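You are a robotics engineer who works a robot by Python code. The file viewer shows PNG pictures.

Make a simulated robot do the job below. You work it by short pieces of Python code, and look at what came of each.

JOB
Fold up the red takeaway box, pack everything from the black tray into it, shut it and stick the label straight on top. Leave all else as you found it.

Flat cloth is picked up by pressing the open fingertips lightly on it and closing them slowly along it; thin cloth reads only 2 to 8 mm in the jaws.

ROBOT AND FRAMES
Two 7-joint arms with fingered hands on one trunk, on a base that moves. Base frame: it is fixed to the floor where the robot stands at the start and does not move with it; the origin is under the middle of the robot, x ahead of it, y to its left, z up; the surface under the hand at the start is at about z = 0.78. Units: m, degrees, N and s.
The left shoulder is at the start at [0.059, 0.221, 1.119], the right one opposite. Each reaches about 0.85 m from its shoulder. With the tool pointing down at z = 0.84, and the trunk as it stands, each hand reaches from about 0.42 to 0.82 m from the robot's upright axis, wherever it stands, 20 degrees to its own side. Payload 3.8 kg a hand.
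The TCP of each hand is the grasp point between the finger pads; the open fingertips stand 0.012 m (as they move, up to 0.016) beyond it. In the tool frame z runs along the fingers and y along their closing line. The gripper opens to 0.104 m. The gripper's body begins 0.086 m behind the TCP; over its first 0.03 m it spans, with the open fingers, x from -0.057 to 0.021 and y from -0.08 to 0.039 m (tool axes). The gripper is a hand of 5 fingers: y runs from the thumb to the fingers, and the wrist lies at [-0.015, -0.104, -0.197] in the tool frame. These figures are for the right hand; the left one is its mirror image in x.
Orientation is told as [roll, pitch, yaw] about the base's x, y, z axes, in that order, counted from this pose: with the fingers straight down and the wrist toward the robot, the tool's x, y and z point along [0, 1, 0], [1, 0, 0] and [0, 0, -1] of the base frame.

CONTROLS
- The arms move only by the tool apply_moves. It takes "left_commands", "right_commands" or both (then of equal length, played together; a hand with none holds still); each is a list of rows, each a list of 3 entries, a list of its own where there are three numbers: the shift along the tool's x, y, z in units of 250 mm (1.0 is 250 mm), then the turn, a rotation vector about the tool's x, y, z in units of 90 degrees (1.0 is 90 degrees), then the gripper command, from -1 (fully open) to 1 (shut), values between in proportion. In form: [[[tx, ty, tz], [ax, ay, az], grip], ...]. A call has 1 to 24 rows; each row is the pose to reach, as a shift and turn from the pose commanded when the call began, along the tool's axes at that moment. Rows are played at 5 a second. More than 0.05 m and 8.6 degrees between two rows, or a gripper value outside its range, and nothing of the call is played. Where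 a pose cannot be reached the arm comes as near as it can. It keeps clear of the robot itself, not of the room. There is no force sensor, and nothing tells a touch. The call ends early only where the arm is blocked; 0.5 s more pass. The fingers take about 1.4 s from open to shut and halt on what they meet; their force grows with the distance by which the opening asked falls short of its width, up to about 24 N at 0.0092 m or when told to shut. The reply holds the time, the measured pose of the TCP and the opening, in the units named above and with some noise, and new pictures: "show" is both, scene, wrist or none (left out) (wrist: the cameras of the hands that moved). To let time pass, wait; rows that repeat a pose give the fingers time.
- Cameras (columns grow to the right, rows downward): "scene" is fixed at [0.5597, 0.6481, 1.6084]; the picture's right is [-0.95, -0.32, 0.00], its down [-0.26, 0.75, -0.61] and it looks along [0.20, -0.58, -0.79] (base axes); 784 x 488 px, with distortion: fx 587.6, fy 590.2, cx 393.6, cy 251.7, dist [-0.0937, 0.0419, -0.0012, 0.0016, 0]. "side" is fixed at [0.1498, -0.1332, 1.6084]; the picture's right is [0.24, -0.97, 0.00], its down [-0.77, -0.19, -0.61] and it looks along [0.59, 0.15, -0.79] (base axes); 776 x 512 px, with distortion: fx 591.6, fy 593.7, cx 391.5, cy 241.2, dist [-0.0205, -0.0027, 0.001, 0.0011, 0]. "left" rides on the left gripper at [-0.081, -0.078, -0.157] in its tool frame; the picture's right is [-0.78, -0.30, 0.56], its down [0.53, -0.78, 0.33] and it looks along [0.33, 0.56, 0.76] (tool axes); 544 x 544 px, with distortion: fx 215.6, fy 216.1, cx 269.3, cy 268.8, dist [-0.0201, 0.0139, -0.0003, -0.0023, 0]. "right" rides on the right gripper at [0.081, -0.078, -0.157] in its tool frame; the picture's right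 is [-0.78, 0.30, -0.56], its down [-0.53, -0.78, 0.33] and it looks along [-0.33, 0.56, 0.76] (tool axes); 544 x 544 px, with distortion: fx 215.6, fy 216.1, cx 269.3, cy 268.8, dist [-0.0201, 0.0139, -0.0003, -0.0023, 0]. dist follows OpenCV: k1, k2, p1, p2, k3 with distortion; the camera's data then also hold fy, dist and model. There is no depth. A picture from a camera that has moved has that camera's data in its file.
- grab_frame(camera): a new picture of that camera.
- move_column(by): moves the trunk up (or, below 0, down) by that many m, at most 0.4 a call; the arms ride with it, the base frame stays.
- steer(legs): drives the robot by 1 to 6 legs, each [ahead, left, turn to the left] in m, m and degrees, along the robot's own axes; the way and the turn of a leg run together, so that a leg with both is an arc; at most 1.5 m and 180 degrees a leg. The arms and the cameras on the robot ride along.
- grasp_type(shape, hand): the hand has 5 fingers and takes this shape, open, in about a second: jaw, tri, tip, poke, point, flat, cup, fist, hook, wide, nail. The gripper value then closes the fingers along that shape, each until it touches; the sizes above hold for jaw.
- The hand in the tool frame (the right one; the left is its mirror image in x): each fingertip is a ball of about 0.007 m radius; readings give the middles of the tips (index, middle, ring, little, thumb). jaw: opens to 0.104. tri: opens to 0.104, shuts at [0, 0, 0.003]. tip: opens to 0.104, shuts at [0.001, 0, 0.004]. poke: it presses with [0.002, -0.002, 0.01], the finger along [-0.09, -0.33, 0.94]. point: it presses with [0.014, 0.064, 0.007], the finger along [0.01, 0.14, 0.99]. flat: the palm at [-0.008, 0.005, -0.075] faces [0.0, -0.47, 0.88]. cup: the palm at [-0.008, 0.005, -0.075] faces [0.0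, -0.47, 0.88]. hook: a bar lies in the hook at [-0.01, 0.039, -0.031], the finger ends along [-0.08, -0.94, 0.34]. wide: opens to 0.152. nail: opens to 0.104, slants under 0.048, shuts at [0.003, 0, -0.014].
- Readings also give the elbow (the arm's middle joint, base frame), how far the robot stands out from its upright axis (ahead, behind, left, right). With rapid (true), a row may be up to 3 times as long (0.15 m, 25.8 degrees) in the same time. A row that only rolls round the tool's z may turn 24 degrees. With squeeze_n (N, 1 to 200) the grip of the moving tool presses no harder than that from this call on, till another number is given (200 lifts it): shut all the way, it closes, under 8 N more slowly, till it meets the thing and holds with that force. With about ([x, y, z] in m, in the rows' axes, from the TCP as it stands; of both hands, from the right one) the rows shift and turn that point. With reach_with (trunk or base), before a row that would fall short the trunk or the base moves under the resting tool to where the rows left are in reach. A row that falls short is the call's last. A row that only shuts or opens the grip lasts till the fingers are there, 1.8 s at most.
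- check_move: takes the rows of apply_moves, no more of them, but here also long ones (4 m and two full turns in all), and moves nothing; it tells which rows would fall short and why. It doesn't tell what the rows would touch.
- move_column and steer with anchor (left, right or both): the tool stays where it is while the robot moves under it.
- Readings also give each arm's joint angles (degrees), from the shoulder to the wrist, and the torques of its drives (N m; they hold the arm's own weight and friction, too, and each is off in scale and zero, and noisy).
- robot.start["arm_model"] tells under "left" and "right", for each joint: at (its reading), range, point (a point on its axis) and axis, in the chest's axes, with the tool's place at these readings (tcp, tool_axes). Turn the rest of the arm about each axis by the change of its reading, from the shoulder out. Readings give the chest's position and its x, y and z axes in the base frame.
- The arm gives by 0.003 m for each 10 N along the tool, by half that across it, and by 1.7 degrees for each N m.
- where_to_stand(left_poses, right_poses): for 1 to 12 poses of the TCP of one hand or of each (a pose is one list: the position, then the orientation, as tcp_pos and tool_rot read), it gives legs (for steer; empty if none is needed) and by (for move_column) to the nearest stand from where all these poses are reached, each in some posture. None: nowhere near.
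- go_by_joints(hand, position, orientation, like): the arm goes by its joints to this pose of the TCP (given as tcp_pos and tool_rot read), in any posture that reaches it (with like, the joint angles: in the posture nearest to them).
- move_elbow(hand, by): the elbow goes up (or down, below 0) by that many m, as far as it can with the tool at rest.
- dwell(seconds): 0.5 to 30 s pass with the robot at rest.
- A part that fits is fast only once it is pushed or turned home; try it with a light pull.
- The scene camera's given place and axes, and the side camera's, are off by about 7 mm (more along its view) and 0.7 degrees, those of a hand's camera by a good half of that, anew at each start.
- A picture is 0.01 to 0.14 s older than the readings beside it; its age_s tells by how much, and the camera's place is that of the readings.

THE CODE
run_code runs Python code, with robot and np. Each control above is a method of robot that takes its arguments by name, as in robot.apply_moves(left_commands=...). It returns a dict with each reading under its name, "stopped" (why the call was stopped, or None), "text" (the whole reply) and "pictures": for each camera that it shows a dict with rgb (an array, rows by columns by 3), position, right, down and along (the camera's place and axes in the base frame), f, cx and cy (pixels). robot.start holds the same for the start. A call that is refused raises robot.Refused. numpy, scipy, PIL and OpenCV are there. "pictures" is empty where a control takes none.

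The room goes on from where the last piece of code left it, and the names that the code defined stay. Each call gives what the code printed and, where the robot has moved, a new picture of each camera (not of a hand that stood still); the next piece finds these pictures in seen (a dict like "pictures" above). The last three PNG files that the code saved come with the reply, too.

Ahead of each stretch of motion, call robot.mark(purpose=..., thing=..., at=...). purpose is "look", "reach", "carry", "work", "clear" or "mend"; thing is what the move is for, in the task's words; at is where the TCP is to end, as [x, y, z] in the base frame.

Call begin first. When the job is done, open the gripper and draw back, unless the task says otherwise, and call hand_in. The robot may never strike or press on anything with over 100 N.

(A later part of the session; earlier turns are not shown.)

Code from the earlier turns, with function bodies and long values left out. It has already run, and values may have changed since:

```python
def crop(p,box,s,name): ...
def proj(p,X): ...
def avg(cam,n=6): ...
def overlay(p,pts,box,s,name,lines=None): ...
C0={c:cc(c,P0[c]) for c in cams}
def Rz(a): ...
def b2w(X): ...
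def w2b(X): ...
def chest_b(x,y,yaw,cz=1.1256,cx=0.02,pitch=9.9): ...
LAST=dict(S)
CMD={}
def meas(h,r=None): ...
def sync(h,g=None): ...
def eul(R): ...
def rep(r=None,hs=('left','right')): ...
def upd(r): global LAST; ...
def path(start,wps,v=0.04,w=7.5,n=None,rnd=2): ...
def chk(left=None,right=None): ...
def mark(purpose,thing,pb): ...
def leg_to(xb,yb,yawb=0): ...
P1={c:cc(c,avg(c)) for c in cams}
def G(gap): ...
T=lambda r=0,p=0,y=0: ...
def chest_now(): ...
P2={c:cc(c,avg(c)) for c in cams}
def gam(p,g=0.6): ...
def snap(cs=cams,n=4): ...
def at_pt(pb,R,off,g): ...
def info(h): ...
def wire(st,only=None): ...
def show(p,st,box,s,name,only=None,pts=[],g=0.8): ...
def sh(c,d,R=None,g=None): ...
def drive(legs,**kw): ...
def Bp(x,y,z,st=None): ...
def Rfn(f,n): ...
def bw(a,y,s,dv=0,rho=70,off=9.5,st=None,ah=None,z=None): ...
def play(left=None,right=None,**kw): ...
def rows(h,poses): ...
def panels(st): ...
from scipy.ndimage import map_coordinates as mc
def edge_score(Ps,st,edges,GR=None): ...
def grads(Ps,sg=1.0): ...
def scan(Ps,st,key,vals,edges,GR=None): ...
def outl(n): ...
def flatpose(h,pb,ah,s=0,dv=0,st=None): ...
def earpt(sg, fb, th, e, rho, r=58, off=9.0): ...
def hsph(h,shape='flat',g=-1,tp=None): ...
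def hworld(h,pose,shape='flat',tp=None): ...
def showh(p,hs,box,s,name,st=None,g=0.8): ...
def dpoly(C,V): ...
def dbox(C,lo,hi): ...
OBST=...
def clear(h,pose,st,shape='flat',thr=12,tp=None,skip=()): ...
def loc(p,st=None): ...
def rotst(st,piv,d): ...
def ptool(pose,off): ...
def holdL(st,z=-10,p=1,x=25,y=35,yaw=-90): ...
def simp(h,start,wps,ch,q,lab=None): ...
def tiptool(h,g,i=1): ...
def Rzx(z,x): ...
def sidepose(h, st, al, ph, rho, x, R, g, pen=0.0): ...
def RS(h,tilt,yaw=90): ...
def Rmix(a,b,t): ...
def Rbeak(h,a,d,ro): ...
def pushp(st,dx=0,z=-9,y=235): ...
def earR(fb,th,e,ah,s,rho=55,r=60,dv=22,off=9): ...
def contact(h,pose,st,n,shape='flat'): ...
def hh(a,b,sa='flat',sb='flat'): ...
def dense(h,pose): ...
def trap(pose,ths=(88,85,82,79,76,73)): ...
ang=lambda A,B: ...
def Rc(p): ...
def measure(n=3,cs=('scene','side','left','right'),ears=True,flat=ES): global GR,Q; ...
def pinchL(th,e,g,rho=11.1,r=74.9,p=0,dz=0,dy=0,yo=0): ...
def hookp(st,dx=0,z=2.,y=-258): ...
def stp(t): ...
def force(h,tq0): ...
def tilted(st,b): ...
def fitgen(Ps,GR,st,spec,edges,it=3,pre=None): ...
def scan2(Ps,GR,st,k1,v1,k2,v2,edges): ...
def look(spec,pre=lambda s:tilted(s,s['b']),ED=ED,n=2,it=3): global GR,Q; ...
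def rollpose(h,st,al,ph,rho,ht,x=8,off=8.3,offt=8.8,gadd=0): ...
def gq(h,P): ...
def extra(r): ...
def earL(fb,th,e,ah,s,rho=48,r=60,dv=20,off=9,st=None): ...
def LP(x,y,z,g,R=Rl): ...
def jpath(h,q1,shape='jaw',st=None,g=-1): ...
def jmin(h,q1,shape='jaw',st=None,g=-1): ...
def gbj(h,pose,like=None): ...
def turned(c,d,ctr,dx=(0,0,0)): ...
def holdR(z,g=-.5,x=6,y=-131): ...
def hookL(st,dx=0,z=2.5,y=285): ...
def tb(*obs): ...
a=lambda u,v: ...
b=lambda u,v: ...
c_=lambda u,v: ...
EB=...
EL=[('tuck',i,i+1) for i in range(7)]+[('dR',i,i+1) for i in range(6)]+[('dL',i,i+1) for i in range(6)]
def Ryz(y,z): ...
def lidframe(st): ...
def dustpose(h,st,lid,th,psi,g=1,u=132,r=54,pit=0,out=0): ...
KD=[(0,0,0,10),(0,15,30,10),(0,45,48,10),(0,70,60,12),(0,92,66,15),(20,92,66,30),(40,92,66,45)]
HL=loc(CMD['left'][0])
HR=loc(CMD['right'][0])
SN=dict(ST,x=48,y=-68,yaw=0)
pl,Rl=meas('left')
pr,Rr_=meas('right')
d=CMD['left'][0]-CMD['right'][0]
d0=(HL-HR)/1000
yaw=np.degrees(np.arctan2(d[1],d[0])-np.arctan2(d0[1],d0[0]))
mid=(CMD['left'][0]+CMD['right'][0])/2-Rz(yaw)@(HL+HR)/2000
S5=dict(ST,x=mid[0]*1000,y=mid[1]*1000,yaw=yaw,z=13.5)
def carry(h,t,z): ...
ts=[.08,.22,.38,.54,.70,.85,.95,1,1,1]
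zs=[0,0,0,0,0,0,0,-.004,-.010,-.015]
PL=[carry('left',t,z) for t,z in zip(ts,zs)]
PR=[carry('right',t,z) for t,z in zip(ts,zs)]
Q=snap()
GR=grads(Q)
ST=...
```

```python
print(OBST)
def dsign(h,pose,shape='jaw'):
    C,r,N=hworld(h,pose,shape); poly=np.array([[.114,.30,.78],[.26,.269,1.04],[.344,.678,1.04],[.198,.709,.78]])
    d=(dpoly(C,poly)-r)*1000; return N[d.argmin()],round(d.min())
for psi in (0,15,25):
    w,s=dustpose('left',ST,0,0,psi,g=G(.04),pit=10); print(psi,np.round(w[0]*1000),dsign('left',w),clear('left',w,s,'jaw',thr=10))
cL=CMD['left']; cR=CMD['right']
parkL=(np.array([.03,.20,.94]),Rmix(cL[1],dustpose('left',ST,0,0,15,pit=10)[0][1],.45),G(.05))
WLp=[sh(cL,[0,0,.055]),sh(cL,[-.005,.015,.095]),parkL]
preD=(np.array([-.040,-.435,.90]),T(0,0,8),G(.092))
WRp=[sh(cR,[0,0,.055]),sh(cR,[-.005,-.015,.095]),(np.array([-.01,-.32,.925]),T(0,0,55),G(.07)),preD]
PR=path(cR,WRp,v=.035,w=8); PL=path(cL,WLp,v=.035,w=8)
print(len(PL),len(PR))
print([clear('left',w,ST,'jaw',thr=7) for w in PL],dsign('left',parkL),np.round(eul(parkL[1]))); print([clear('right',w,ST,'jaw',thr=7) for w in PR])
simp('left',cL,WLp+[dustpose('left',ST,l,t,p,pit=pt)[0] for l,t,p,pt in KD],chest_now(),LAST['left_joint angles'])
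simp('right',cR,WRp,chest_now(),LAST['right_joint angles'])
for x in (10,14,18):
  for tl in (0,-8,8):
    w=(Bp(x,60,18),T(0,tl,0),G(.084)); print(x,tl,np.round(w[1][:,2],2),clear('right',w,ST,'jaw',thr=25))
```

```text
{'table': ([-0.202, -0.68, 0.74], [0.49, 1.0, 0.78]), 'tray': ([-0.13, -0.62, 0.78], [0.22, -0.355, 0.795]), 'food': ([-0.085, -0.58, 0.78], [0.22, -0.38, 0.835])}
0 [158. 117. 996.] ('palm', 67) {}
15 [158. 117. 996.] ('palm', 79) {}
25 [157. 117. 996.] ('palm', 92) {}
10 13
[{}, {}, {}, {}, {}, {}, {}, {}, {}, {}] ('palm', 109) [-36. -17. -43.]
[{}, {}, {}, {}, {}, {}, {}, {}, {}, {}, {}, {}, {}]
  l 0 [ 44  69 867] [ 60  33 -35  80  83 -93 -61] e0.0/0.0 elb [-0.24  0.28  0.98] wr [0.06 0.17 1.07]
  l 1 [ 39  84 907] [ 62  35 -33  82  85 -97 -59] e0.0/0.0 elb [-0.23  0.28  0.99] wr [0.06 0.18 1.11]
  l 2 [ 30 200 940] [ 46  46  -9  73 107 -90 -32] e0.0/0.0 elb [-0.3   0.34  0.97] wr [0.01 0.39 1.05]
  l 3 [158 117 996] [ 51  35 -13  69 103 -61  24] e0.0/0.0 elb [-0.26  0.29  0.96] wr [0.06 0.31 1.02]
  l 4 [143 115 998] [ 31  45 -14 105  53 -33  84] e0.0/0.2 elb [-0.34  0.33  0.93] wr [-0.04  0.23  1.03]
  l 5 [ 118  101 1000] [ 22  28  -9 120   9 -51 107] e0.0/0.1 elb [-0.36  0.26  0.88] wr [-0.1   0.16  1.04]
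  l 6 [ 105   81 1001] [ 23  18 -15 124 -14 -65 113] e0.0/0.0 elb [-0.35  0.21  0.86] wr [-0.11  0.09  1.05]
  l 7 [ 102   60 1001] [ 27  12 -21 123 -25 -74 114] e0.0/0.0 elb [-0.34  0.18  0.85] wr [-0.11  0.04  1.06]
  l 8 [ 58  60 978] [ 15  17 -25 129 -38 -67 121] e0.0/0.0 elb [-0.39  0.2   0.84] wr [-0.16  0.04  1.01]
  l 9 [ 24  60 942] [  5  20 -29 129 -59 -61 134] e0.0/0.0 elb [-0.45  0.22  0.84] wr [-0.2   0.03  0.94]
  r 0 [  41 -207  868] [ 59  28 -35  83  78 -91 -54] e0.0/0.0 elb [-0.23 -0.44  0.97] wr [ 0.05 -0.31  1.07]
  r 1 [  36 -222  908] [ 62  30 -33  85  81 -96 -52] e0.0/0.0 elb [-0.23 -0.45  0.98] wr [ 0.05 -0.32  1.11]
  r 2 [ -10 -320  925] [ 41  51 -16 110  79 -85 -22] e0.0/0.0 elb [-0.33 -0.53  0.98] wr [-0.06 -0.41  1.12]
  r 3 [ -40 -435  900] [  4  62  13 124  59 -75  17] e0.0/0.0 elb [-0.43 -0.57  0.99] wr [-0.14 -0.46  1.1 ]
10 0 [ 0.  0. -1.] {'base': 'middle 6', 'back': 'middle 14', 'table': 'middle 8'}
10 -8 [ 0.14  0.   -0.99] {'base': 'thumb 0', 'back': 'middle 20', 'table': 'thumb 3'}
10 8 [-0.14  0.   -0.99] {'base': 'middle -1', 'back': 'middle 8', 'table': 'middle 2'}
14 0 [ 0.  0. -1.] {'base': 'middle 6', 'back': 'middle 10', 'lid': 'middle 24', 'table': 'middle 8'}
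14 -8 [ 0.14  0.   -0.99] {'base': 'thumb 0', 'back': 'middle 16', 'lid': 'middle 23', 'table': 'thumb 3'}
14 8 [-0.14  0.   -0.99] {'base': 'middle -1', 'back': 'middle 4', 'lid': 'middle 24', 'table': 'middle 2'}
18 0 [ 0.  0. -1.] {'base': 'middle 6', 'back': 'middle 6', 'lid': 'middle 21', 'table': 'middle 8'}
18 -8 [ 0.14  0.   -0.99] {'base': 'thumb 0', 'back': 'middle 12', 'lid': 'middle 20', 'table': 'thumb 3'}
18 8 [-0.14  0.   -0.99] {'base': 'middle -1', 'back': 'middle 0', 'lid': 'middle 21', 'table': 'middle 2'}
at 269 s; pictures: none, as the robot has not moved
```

```python
mark('reach','dumplings tub',np.array([-.040,-.435,.80]))
play(gq('left',PL),gq('right',PR))
Q=snap(); GR=grads(Q); TR1=Q
ST=fitgen(Q,GR,ST,[('x',2),('y',2),('yaw',.6),('front',2),('back',2),('lid',2),('dL',3),('dR',3)],EB+EL,3)
crop(gam(Q['right'],.8),(100,60,460,420),2.8,'a.png')
crop(gam(Q['side'],.7),(380,230,660,440),3.5,'b.png')
crop(gam(Q['scene'],.7),(380,0,680,250),3.5,'c.png')
```

```text
left p [ 32.7 202.6 939.8] rpy [-35.7 -17.7 -43.8] err [ 2.7  2.6 -0.2] [-0.3 -0.2 -0.4] gap 0.0496 jaw q [46, 45, -8, 72, 106, -91, -32]
right p [ -36.5 -434.3  904.5] rpy [-0.1  0.3  8.4] err [3.5 0.7 4.5] [-0.1  0.3  0.4] gap 0.0918 jaw q [6, 63, 12, 124, 60, -76, 17]
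{'x': 47.2, 'y': -66.6, 'yaw': -0.3, 'front': 85.9, 'back': 85.1, 'lid': -0.2, 'dL': 5.6, 'dR': -0.1}
at 272 s; pictures: scene, right, left, side, a.png, b.png, c.png
```

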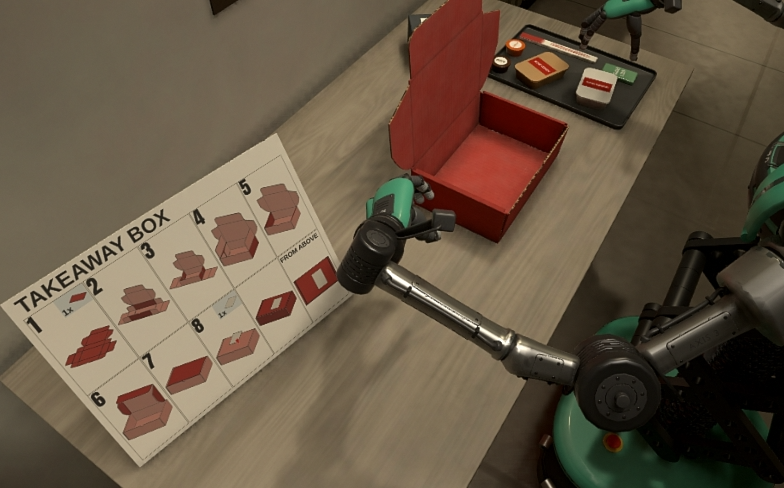

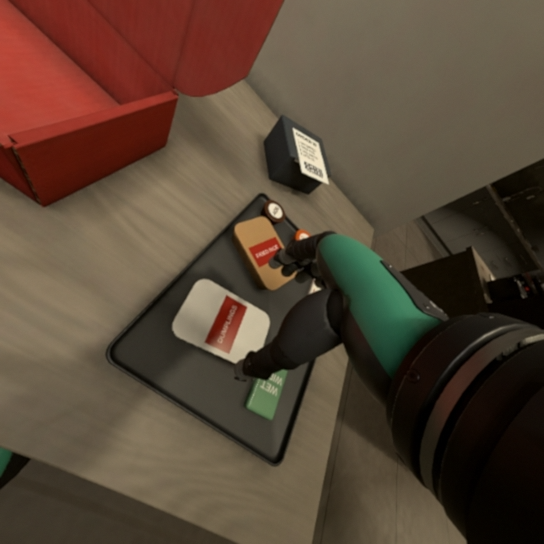

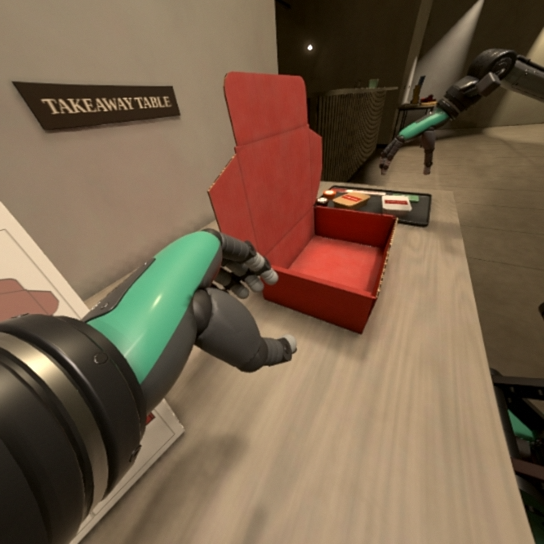

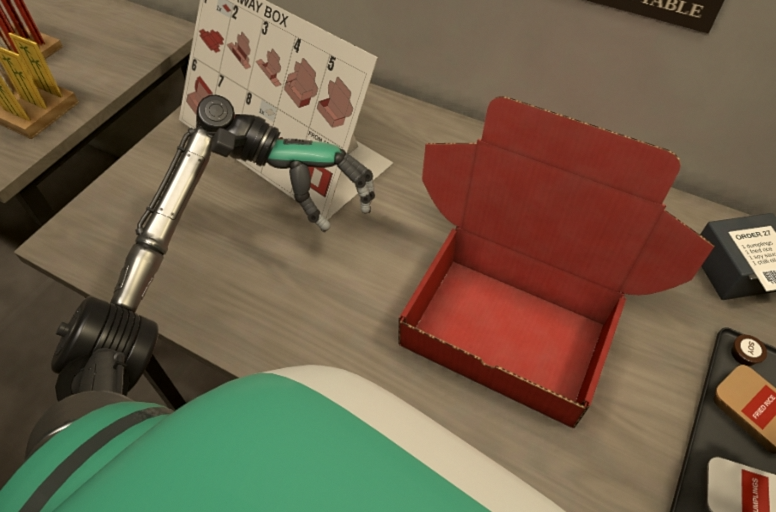

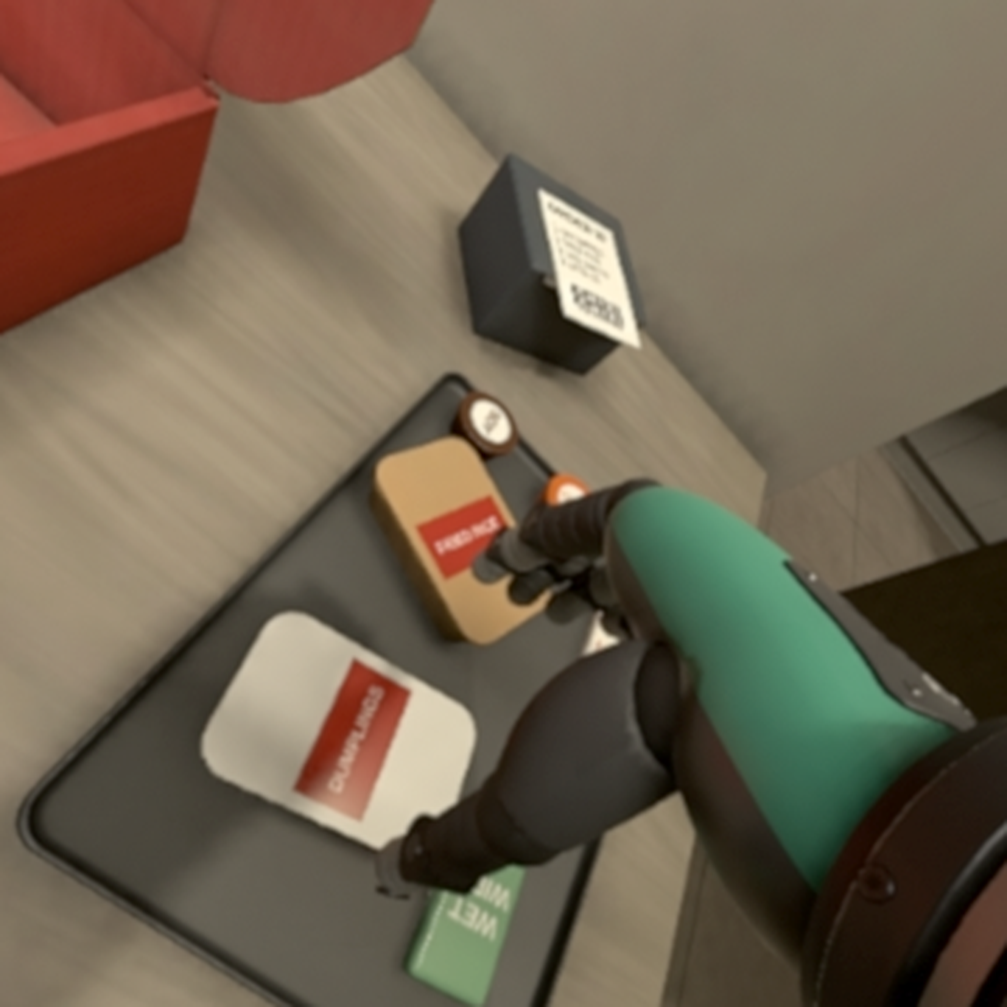

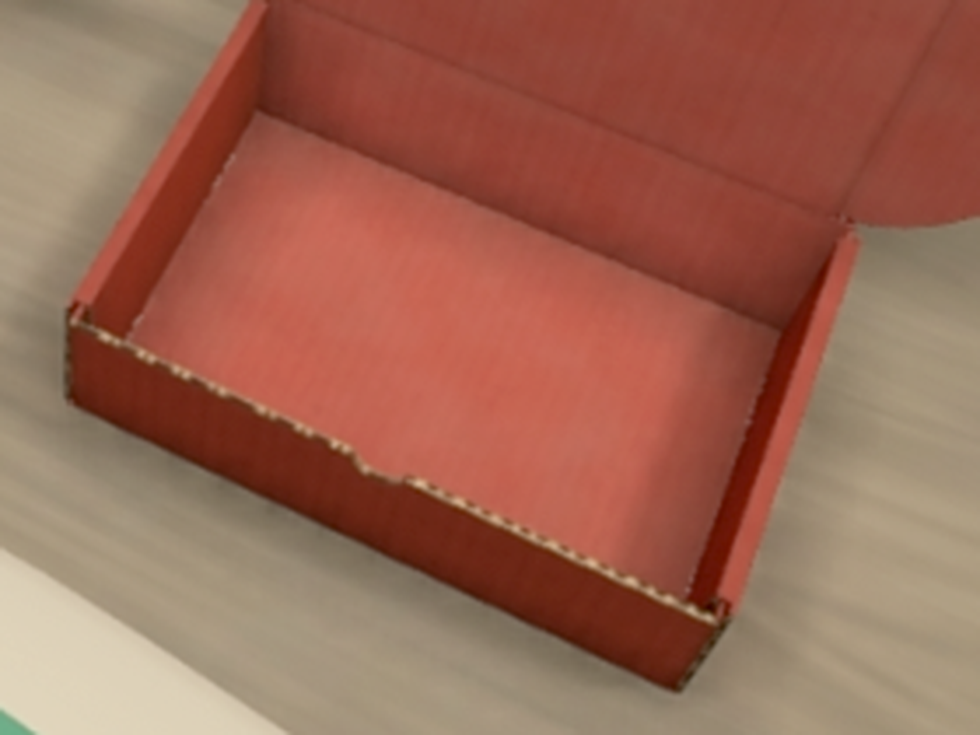

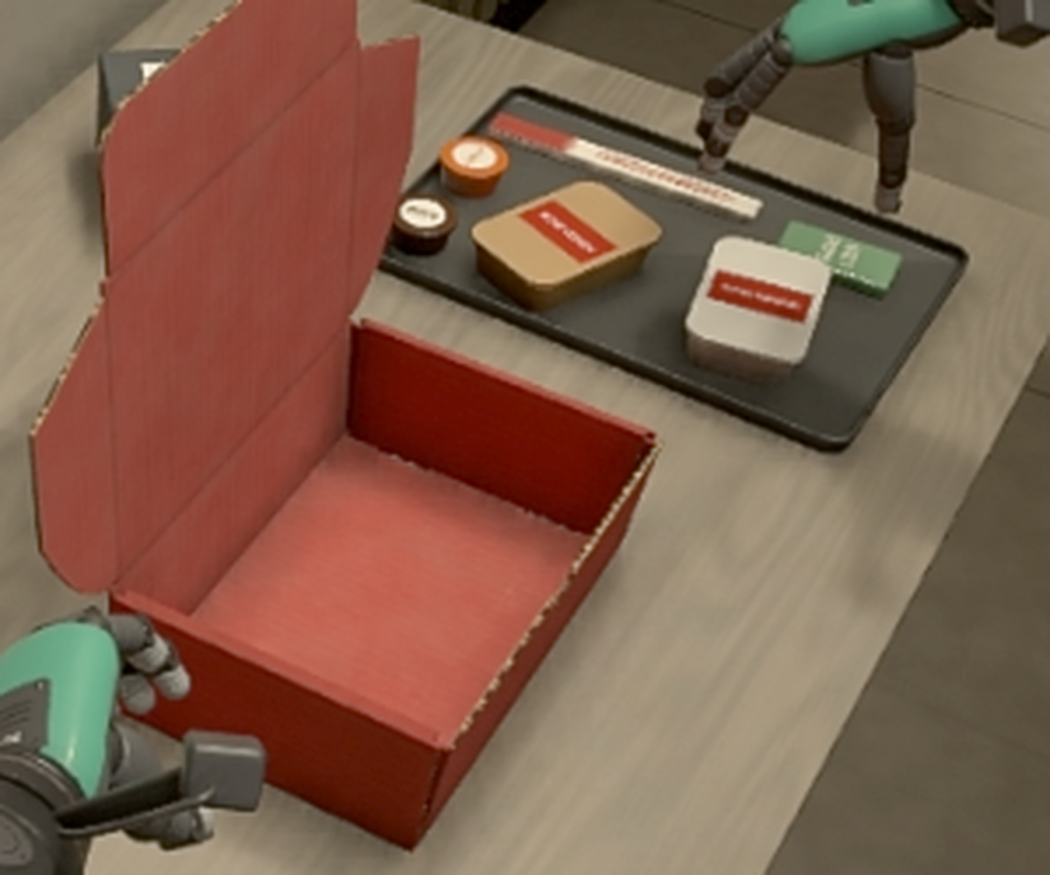

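```python
r=robot.grab_frame(camera='right'); print([k for k in r.keys()][:12])
if 'right_tcp_pos' in r: upd(r); rep()
```

```text
['stopped', 'text', 'taken', 'pictures']
at 272 s; pictures: none, as the robot has not moved
```

```python
def campose(h,p):
    # TCP pose from an uncorrected hand picture
    return None
praw=avg('right',6); tc=w2b(praw['position'])-meas('right')[1]@np.array([.081,-.078,-.157]); print('tcp from cam',np.round(tc*1000,1),np.round(CMD['right'][0]*1000,1))
def rrect(m,n=48):
    a,b,rc=m['a']/2,m['b']/2,min(m['rc'],m['a']/2-.01,m['b']/2-.01); pts=[]
    for k,(sx,sy) in enumerate(((1,1),(-1,1),(-1,-1),(1,-1))):
        for t in np.radians(np.linspace(0,90,7)+90*k): pts.append([sx*(a-rc)+rc*np.cos(t),sy*(b-rc)+rc*np.sin(t),0])
    pts=np.array(pts+[pts[0]]); d=np.r_[0,np.cumsum(np.linalg.norm(np.diff(pts,axis=0),axis=1)+1e-9)]; s=np.linspace(0,d[-1],n+1)
    P=np.stack([np.interp(s,d,pts[:,i]) for i in range(3)],1)
    return (P@Rz(m['yaw']).T+[m['x'],m['y'],m['z']])/1000
def oscore(V,m):
    X=b2w(rrect(m,64)); s=0
    for p,(gx,gy) in V:
        u=proj(p,X); t=np.diff(u,axis=0); u=(u[1:]+u[:-1])/2; L=np.linalg.norm(t,axis=1)+1e-9; nx,ny=t[:,1]/L,-t[:,0]/L
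        v=np.sqrt(sum((mc(gx[...,k],[u[:,1],u[:,0]],order=1)*nx+mc(gy[...,k],[u[:,1],u[:,0]],order=1)*ny)**2 for k in range(3)))
        s+=np.sqrt(v).mean()
    return s
from scipy.optimize import minimize
def views(ps): return [(p,grads({'a':p},0.8)['a']) for p in ps]
def ofit(V,m,keys,circ=False):
    def mk(v):
        o=dict(m,**dict(zip(keys,v)))
        if circ: o['b']=o['a']; o['rc']=o['a']/2
        return o
    best=None; rs=np.random.RandomState(0)
    for k in range(6):
        x0=np.array([m[k_] for k_ in keys],float)+(rs.randn(len(keys))*1.2 if k else 0)
        r=minimize(lambda v:-oscore(V,mk(v)),x0,method='Nelder-Mead',options=dict(initial_simplex=np.r_[[x0],x0+2*np.eye(len(keys))],xatol=.1,fatol=1e-3,maxfev=500))
        if best is None or r.fun<best.fun: best=r
    o=mk(best.x); print({k:round(float(v),1) for k,v in o.items()},round(-best.fun,1)); return o
VV=views([Q['right'],Q['scene'],Q['side'],P2['scene']])
IT={}
IT['dump']=ofit(VV,dict(x=-36,y=-435,z=811,yaw=8,a=76,b=116,rc=14),['x','y','z','yaw','a','b','rc'])
IT['rice']=ofit(VV,dict(x=96,y=-428,z=811,yaw=-24,a=76,b=116,rc=14),['x','y','z','yaw','a','b','rc'])
IT['soy']=ofit(VV,dict(x=190,y=-402,z=804,yaw=0,a=47,b=47,rc=23),['x','y','z','a'],True)
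IT['chil']=ofit([VV[0],VV[1],VV[3]],dict(x=190,y=-484,z=IT['soy']['z'],yaw=0,a=47,b=47,rc=23),['x','y','a'],True)
V2=[VV[0],VV[1]]+views([C0['right'],P1['right']])
IT['wipe']=ofit(V2,dict(x=-58,y=-539,z=792,yaw=3,a=79,b=42,rc=1),['x','y','z','yaw','a','b'])
IT['chop']=ofit([VV[1],VV[3]]+V2[2:3],dict(x=105,y=-553,z=792,yaw=1,a=200,b=22,rc=1),['x','y','yaw','a','b'])
Ls=[b2w(rrect(m)) for m in IT.values()]
overlay(gam(Q['right'],.8),[],(140,180,360,440),4,'a.png',lines=Ls); overlay(gam(Q['scene'],.8),[],(480,10,670,140),6,'b.png',lines=Ls); overlay(gam(C0['right'],.8),[],(250,300,400,480),5,'c.png',lines=Ls);
```

```text
tcp from cam [ -36.2 -435.9  903.7] [ -40. -435.  900.]
{'x': -34.5, 'y': -437.4, 'z': 808.5, 'yaw': 8.7, 'a': 77.2, 'b': 116.9, 'rc': 16.6} 77.1
{'x': 98.3, 'y': -431.1, 'z': 808.5, 'yaw': -24.0, 'a': 77.2, 'b': 117.3, 'rc': 16.1} 70.3
{'x': 189.7, 'y': -403.4, 'z': 803.1, 'yaw': 0.0, 'a': 30.8, 'b': 30.8, 'rc': 15.4} 108.5
{'x': 189.8, 'y': -484.6, 'z': 803.1, 'yaw': 0.0, 'a': 30.6, 'b': 30.6, 'rc': 15.3} 57.6
{'x': -58.5, 'y': -538.9, 'z': 791.1, 'yaw': 2.7, 'a': 77.2, 'b': 41.8, 'rc': 1.0} 52.7
{'x': 103.1, 'y': -552.1, 'z': 792.0, 'yaw': 1.6, 'a': 197.2, 'b': 23.6, 'rc': 1.0} 50.2
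at 272 s; pictures: a.png, b.png, c.png
```

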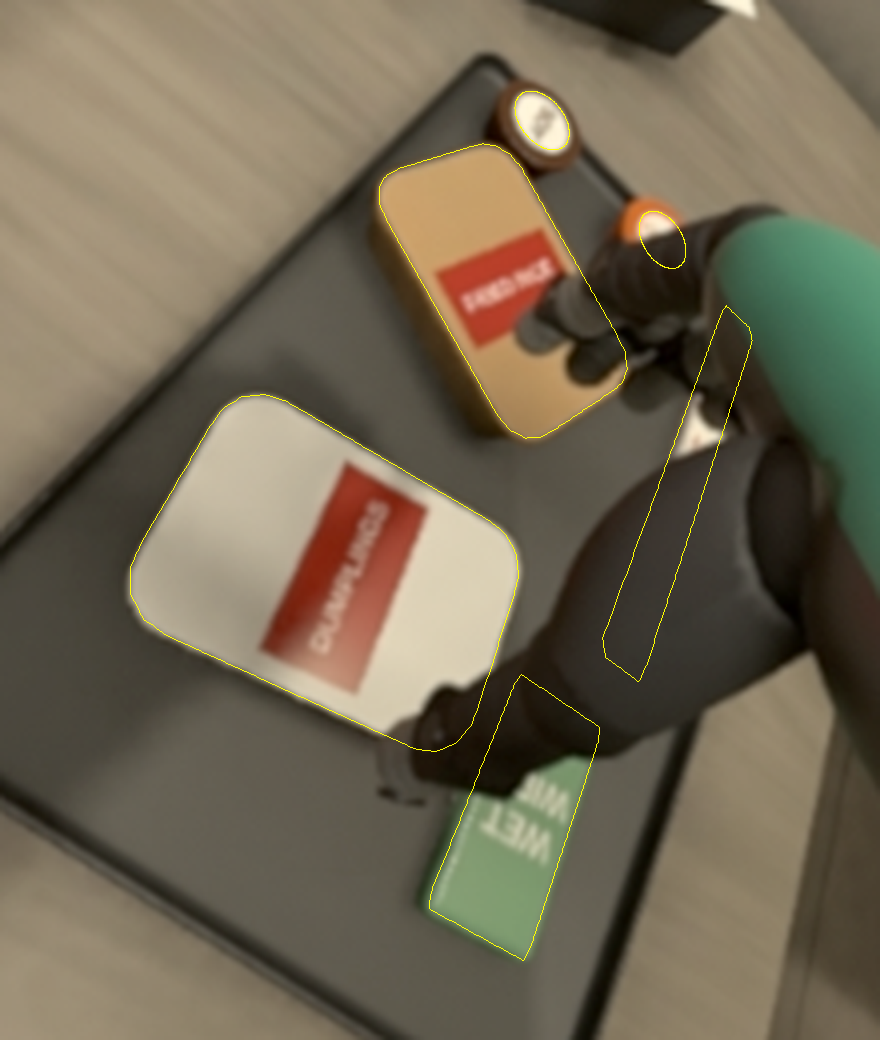

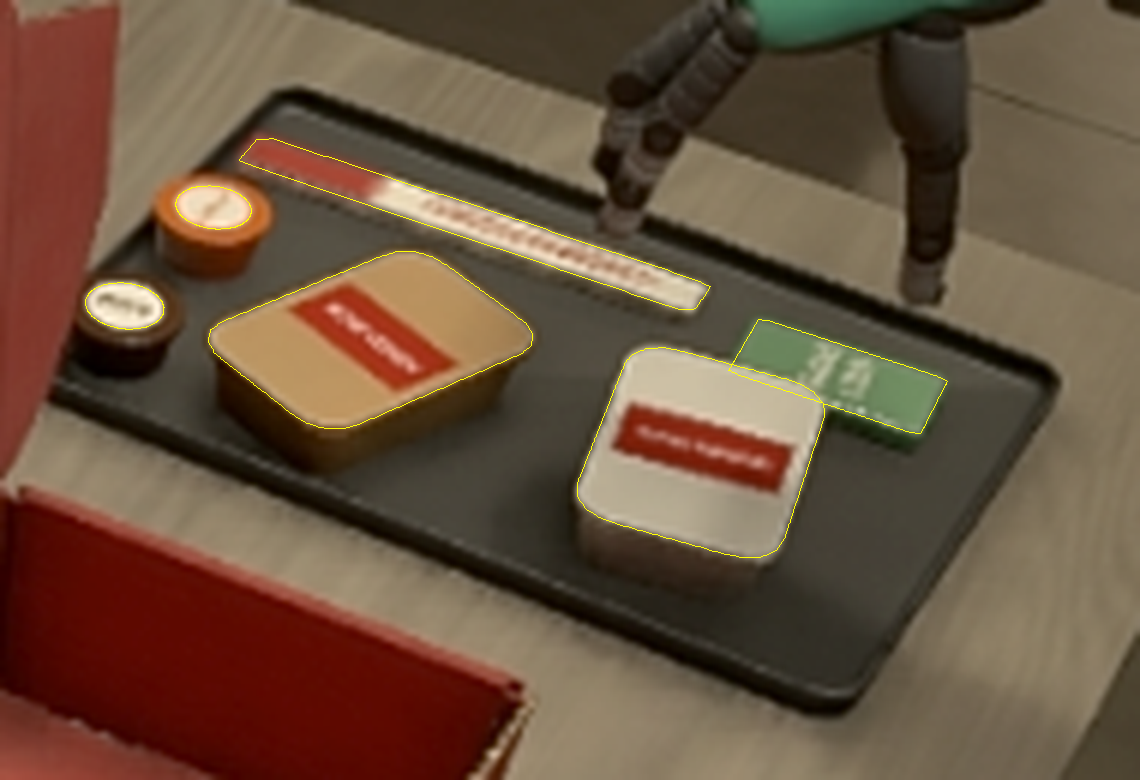

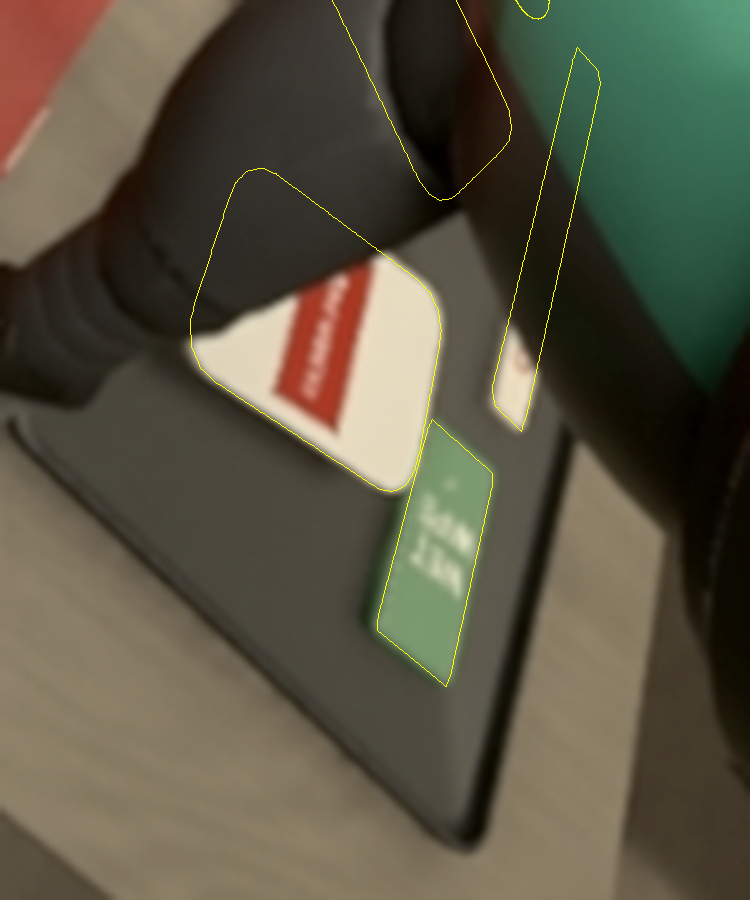

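```python
sync('right'); sync('left')
def gpose(m,z,yaw,g,dx=0,dy=0):
    R=T(0,0,yaw); return (np.array([m['x'],m['y'],z])/1000+R@np.array([dx,dy,0])/1000,R,g)
gD=gpose(IT['dump'],798.5,8.7,G(.092),dx=5)
P=path(CMD['right'],[sh(gD,[0,0,.04]),gD],v=.028); P[-1:]=[sh(gD,[0,0,.005]),gD]
mark('reach','dumplings tub',gD[0])
play(right=P)
play(right=[sh(gD,[0,0,0],g=1)],squeeze_n=10)
info('right')
Q=snap(['right','scene']); crop(gam(Q['right'],.8),(100,140,400,440),3,'a.png')
```

```text
left p [ 32.6 202.6 939.9] rpy [-35.7 -17.7 -43.8] err [-0.1 -0.   0.1] [0. 0. 0.] gap 0.0496 jaw q [46, 45, -8, 72, 106, -91, -32]
right p [ -37.  -435.5  795.7] rpy [0.  0.3 8.8] err [-1.8 -3.1 -2.8] [-0.   0.3  0.1] gap 0.0918 jaw q [-1, 56, 6, 118, 50, -63, 13]
left p [ 32.6 202.6 939.9] rpy [-35.7 -17.7 -43.8] err [-0.1 -0.   0.1] [0. 0. 0.] gap 0.0496 jaw q [46, 45, -8, 72, 106, -91, -32]
right p [ -36.8 -435.5  796. ] rpy [-0.1  0.3  8.8] err [-1.6 -3.1 -2.5] [-0.1  0.3  0.1] gap 0.0699 jaw q [-1, 56, 6, 119, 49, -63, 13]
right tips_tool [[5.9, 38.0, 4.1], [-10.4, 36.3, 3.5], [-27.7, 39.3, -0.6], [-42.2, 41.1, -12.6], [-0.1, -47.9, 3.4]] 
   tips [[-0.2, -423.9, 791.7], [0.6, -440.2, 792.3], [6.2, -456.9, 796.4], [10.3, -470.9, 808.5], [-84.2, -442.9, 792.9]] 
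   tq [6.66, 7.63, 6.53, 3.44, -0.12, 0.62, 0.01]
at 275 s; pictures: scene, right, side, a.png
```

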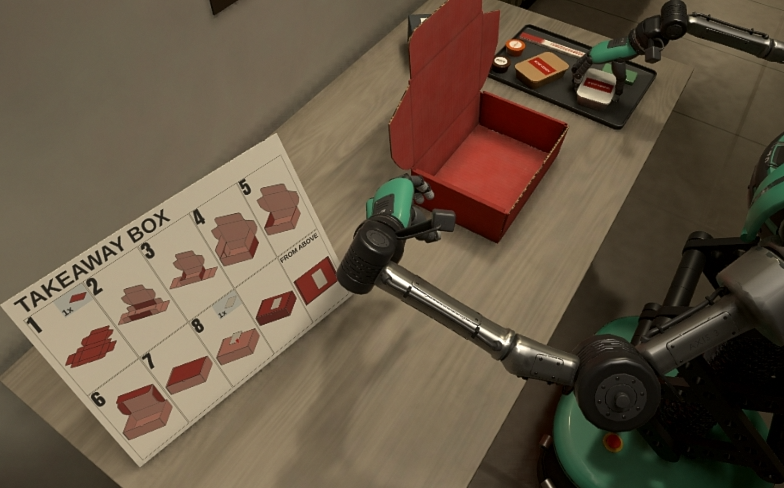

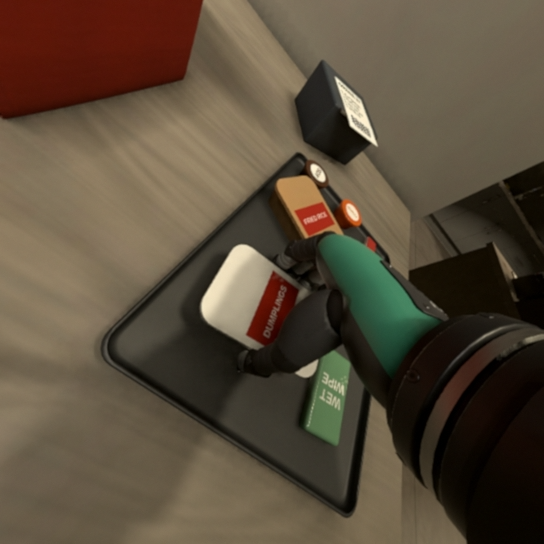

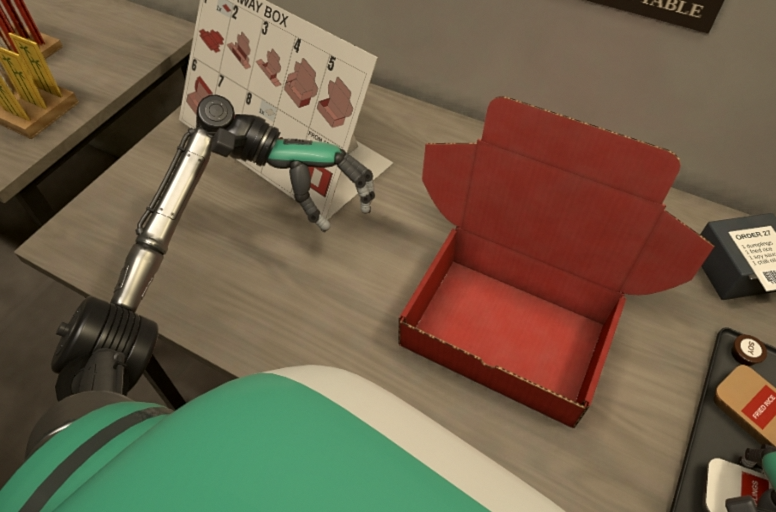

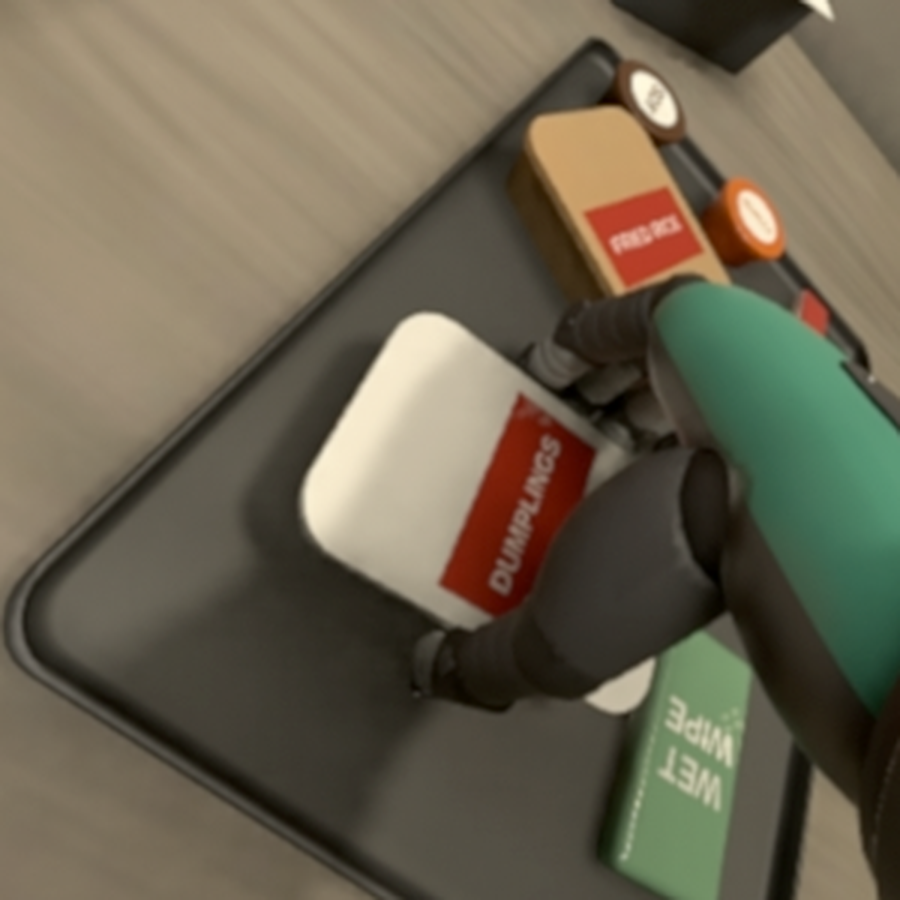

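```python
VV=views([Q['right'],Q['scene']])
mD=ofit(VV,dict(IT['dump'],x=-40),['x','y','yaw'])
def inhand(m,h='right'):
    p,R=meas(h); return R.T@(np.array([m['x'],m['y'],m['z']])/1000-p),R.T@Rz(m['yaw'])
def placepose(ih,x,y,ztop,yaw,g=1):
    R=Rz(ST['yaw']+yaw)@ih[1].T; return at_pt(Bp(x,y,0)*[1,1,0]+[0,0,ztop/1000],R,ih[0],g)
ih=inhand(mD); print(np.round(ih[0]*1000,1))
pD=placepose(ih,10,60.5,808.5+.5,0); print(np.round(loc(pD[0]),1),np.round(eul(pD[1]),1),clear('right',sh(pD,[0,0,0],g=G(.09)),ST,'jaw',thr=25))
V3=views([Q['right'],Q['scene'],TR1['right'],TR1['side']])
IT['rice']=ofit(V3,IT['rice'],['x','y','z','yaw'])
c=CMD['right']
W=[sh(c,[0,0,.06]),(np.array([-.02,-.40,.905]),Rmix(c[1],pD[1],.2),1),(np.array([pD[0][0]-.01,-.2,.91]),Rmix(c[1],pD[1],.8),1),sh(pD,[0,0,.105]),sh(pD,[0,0,.03])]
P=path(c,W,v=.04); print(len(P)); print([clear('right',w,ST,'jaw',thr=10,skip=('food','tray')) for w in P]); print(np.round([w[0]*1000 for w in P]))
simp('right',c,W,chest_now(),LAST['right_joint angles']); print([hh(CMD['left'],w,'jaw','jaw') for w in P[-5:]])
```

```text
{'x': -37.6, 'y': -436.6, 'z': 808.5, 'yaw': 7.1, 'a': 77.2, 'b': 116.9, 'rc': 16.6} 35.1
[ -1.   -1.  -12.5]
[10.9 61.5 15. ] [-0.1  0.3  1.4] {'base': 'middle 3', 'back': 'middle 11', 'table': 'middle 5'}
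{'x': 98.0, 'y': -430.7, 'z': 808.9, 'yaw': -24.1, 'a': 77.2, 'b': 117.3, 'rc': 16.1} 64.5
15
[{}, {}, {}, {}, {}, {}, {}, {}, {}, {}, {}, {}, {}, {}, {}]
[[ -35. -432.  837.]
 [ -30. -422.  873.]
 [ -19. -395.  896.]
 [  -7. -360.  903.]
 [   6. -325.  907.]
 [  18. -289.  908.]
 [  29. -252.  908.]
 [  38. -215.  908.]
 [  46. -178.  908.]
 [  51. -140.  907.]
 [  53. -102.  906.]
 [  55.  -64.  902.]
 [  57.  -28.  892.]
 [  58.   -5.  865.]
 [  58.   -5.  827.]]
  r 0 [ -35 -432  858] [  3  60  10 122  55 -71  15] e0.0/0.0 elb [-0.44 -0.57  0.98] wr [-0.14 -0.46  1.06]
  r 1 [ -20 -400  905] [ 19  61  -2 123  55 -78  23] e0.0/0.0 elb [-0.4  -0.57  0.99] wr [-0.12 -0.43  1.1 ]
  r 2 [  48 -200  910] [ 54  29 -39 110  29 -96  41] e0.0/0.0 elb [-0.25 -0.44  0.95] wr [-0.05 -0.22  1.11]
  r 3 [ 58  -5 902] [ 66  -1 -54  85  16 -96  53] e0.0/0.0 elb [-0.2  -0.28  0.97] wr [-0.04 -0.02  1.1 ]
  r 4 [ 58  -5 827] [ 60   1 -58  82  12 -88  56] e0.0/0.0 elb [-0.22 -0.29  0.94] wr [-0.04 -0.02  1.02]
[220, 186, 152, 122, 107]
at 275 s; pictures: none, as the robot has not moved
```

```python
mark('carry','dumplings tub',pD[0])
play(right=P)
Q=snap(); VV=views([Q['right'],Q['side'],Q['scene']])
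p,R=meas('right'); t=(p+R@ih[0])*1000; m=dict(mD,x=t[0],y=t[1],z=t[2],yaw=np.degrees(np.arctan2((R@ih[1])[1,0],(R@ih[1])[0,0]))); print({k:round(v,1) for k,v in m.items()})
m=ofit(VV[:2],m,['x','y','z','yaw']); print(loc(np.array([m['x'],m['y'],m['z']])/1000))
overlay(gam(Q['right'],.8),[],(100,100,420,420),3,'a.png',lines=[b2w(rrect(m))]+[b2w(l) for l in wire(ST,None)])
overlay(gam(Q['side'],.8),[],(380,200,660,440),3.5,'b.png',lines=[b2w(rrect(m))]+[b2w(l) for l in wire(ST,None)]);
```

```text
left p [ 32.7 202.8 939.9] rpy [-35.7 -17.7 -43.8] err [-0.1  0.2  0.1] [0. 0. 0.] gap 0.0496 jaw q [47, 46, -10, 72, 108, -90, -33]
right p [ 55.5  -6.5 822.5] rpy [-0.4  0.4  1.5] err [-3.  -1.3 -4. ] [-0.3  0.1  0.1] gap 0.0653 jaw q [63, 4, -63, 83, 17, -87, 60]
{'x': np.float64(54.6), 'y': np.float64(-7.4), 'z': np.float64(835.0), 'yaw': np.float64(-0.2), 'a': np.float64(77.2), 'b': np.float64(116.9), 'rc': np.float64(16.6)}
{'x': 49.9, 'y': -7.8, 'z': 836.4, 'yaw': 3.3, 'a': 77.2, 'b': 116.9, 'rc': 16.6} 21.9
[ 2.35479683 58.78265948 54.86661506]
at 279 s; pictures: scene, right, side, a.png, b.png
```

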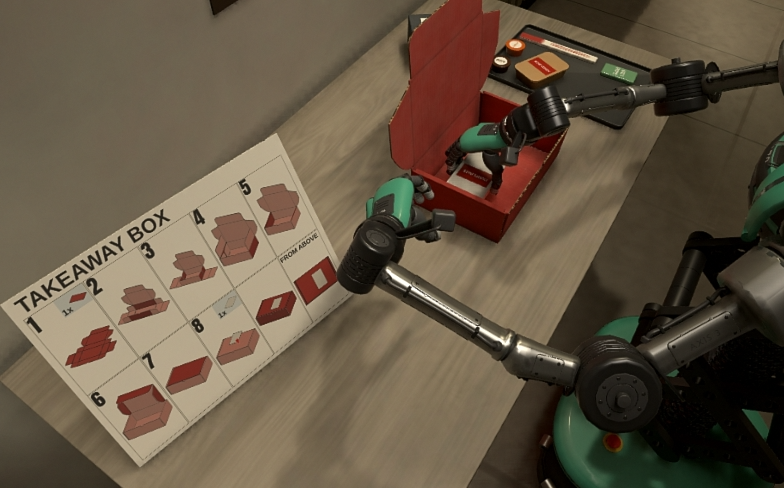

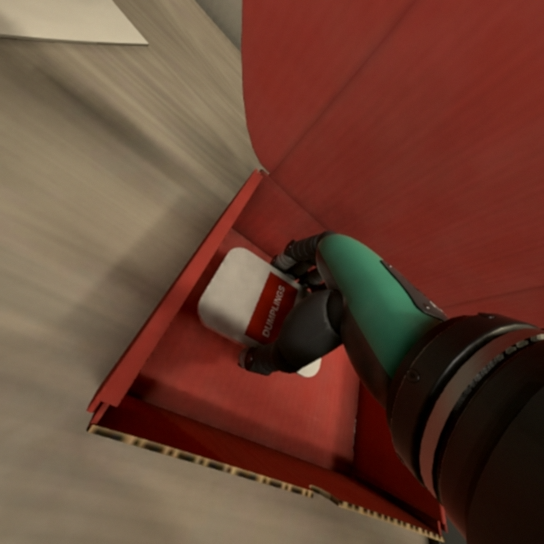

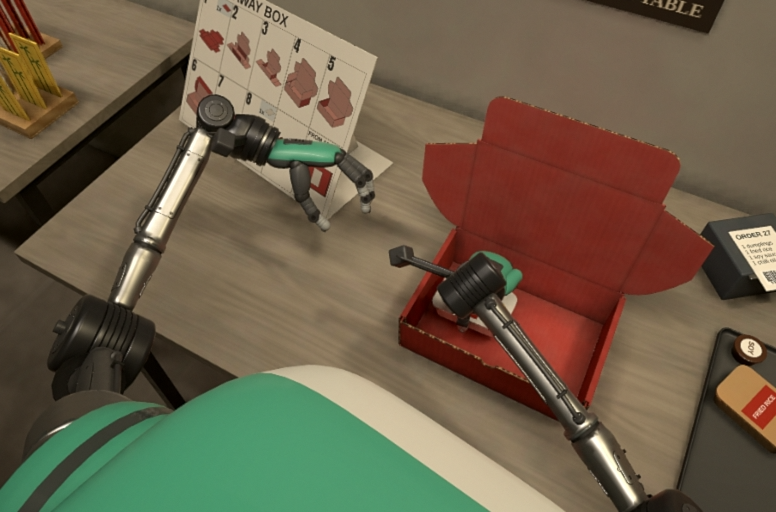

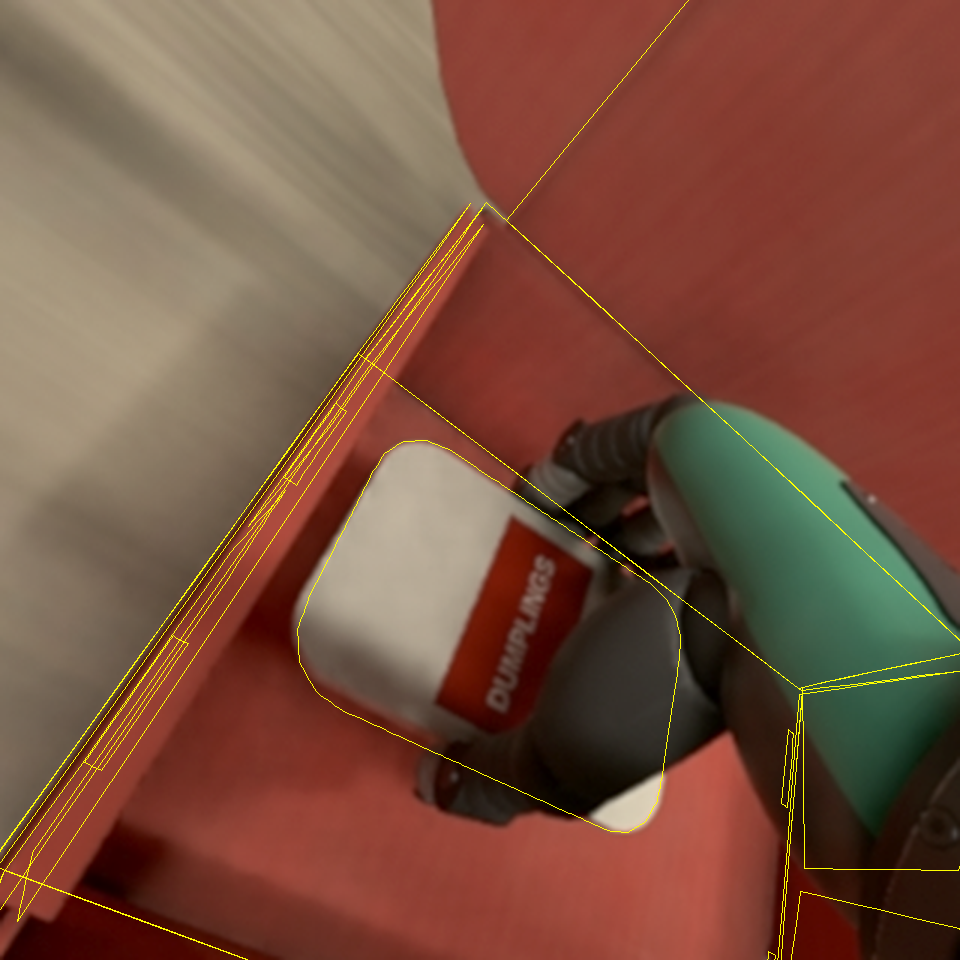

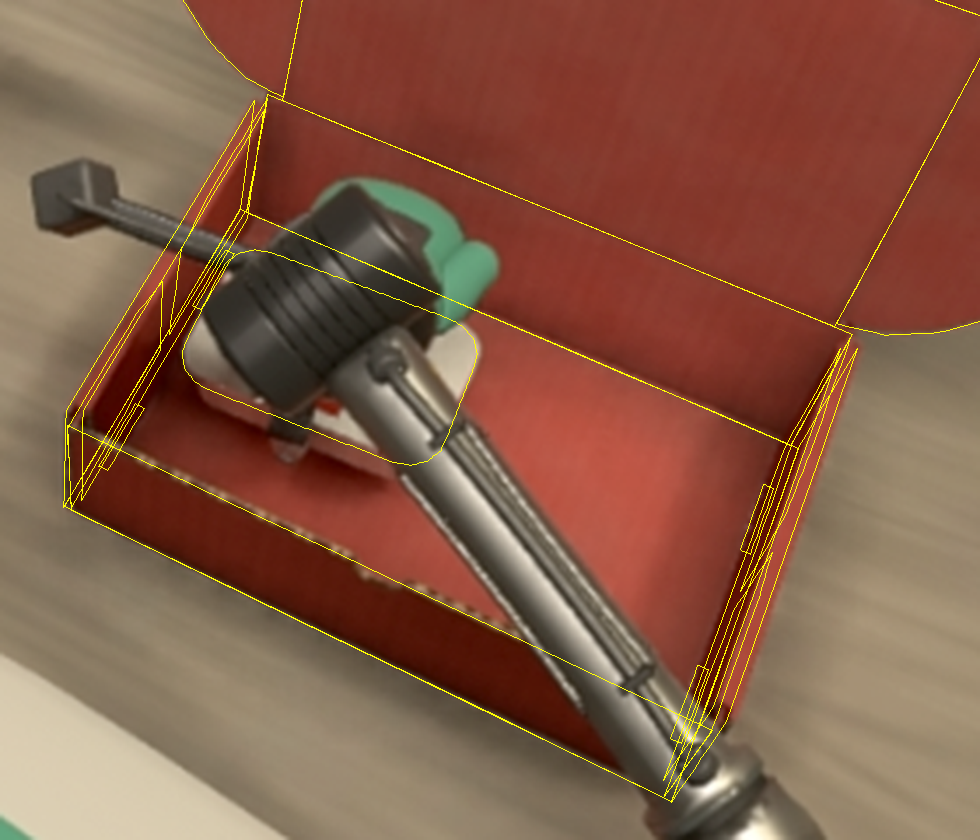

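```python
c=CMD['right']; e=sh(c,[.004,.001,-.027])
play(right=[sh(c,[.002,.001,-.014]),sh(c,[.004,.001,-.023]),e])
mark('clear','dumplings tub',e[0]+[0,0,.1])
play(right=[sh(e,[0,0,0],g=G(.09))]); upd(robot.dwell(seconds=.5)) if LAST['right_finger_gap']<.08 else None
info('right')
```

```text
left p [ 32.2 202.5 940.2] rpy [-35.7 -17.7 -43.8] err [-0.5 -0.1  0.4] [0. 0. 0.] gap 0.0496 jaw q [47, 46, -10, 72, 108, -90, -33]
right p [ 61.1  -6.6 796.5] rpy [-0.1  0.3  1.5] err [-1.4 -2.4 -3. ] [-0.  -0.   0.1] gap 0.0649 jaw q [61, 3, -64, 80, 15, -83, 60]
left p [ 32.6 202.7 939.9] rpy [-35.7 -17.7 -43.8] err [-0.1  0.1  0.1] [0. 0. 0.] gap 0.0496 jaw q [47, 46, -10, 72, 108, -90, -33]
right p [ 60.   -5.4 795.6] rpy [-0.3  0.4  1.6] err [-2.5 -1.2 -3.9] [-0.2  0.1  0.2] gap 0.0917 jaw q [61, 3, -64, 80, 15, -83, 60]
right tips_tool [[5.8, 52.1, 3.7], [-11.0, 52.0, 4.0], [-27.0, 52.3, -0.7], [-43.1, 51.2, -14.7], [-0.2, -53.9, 3.2]] 
   tips [[111.8, 1.9, 791.5], [112.2, -14.9, 791.3], [113.0, -30.9, 796.1], [112.4, -46.9, 810.2], [6.1, -7.1, 792.8]] 
   tq [13.69, -4.17, 5.44, 4.64, -0.71, 0.39, 0.0]
at 281 s; pictures: scene, right, side
```

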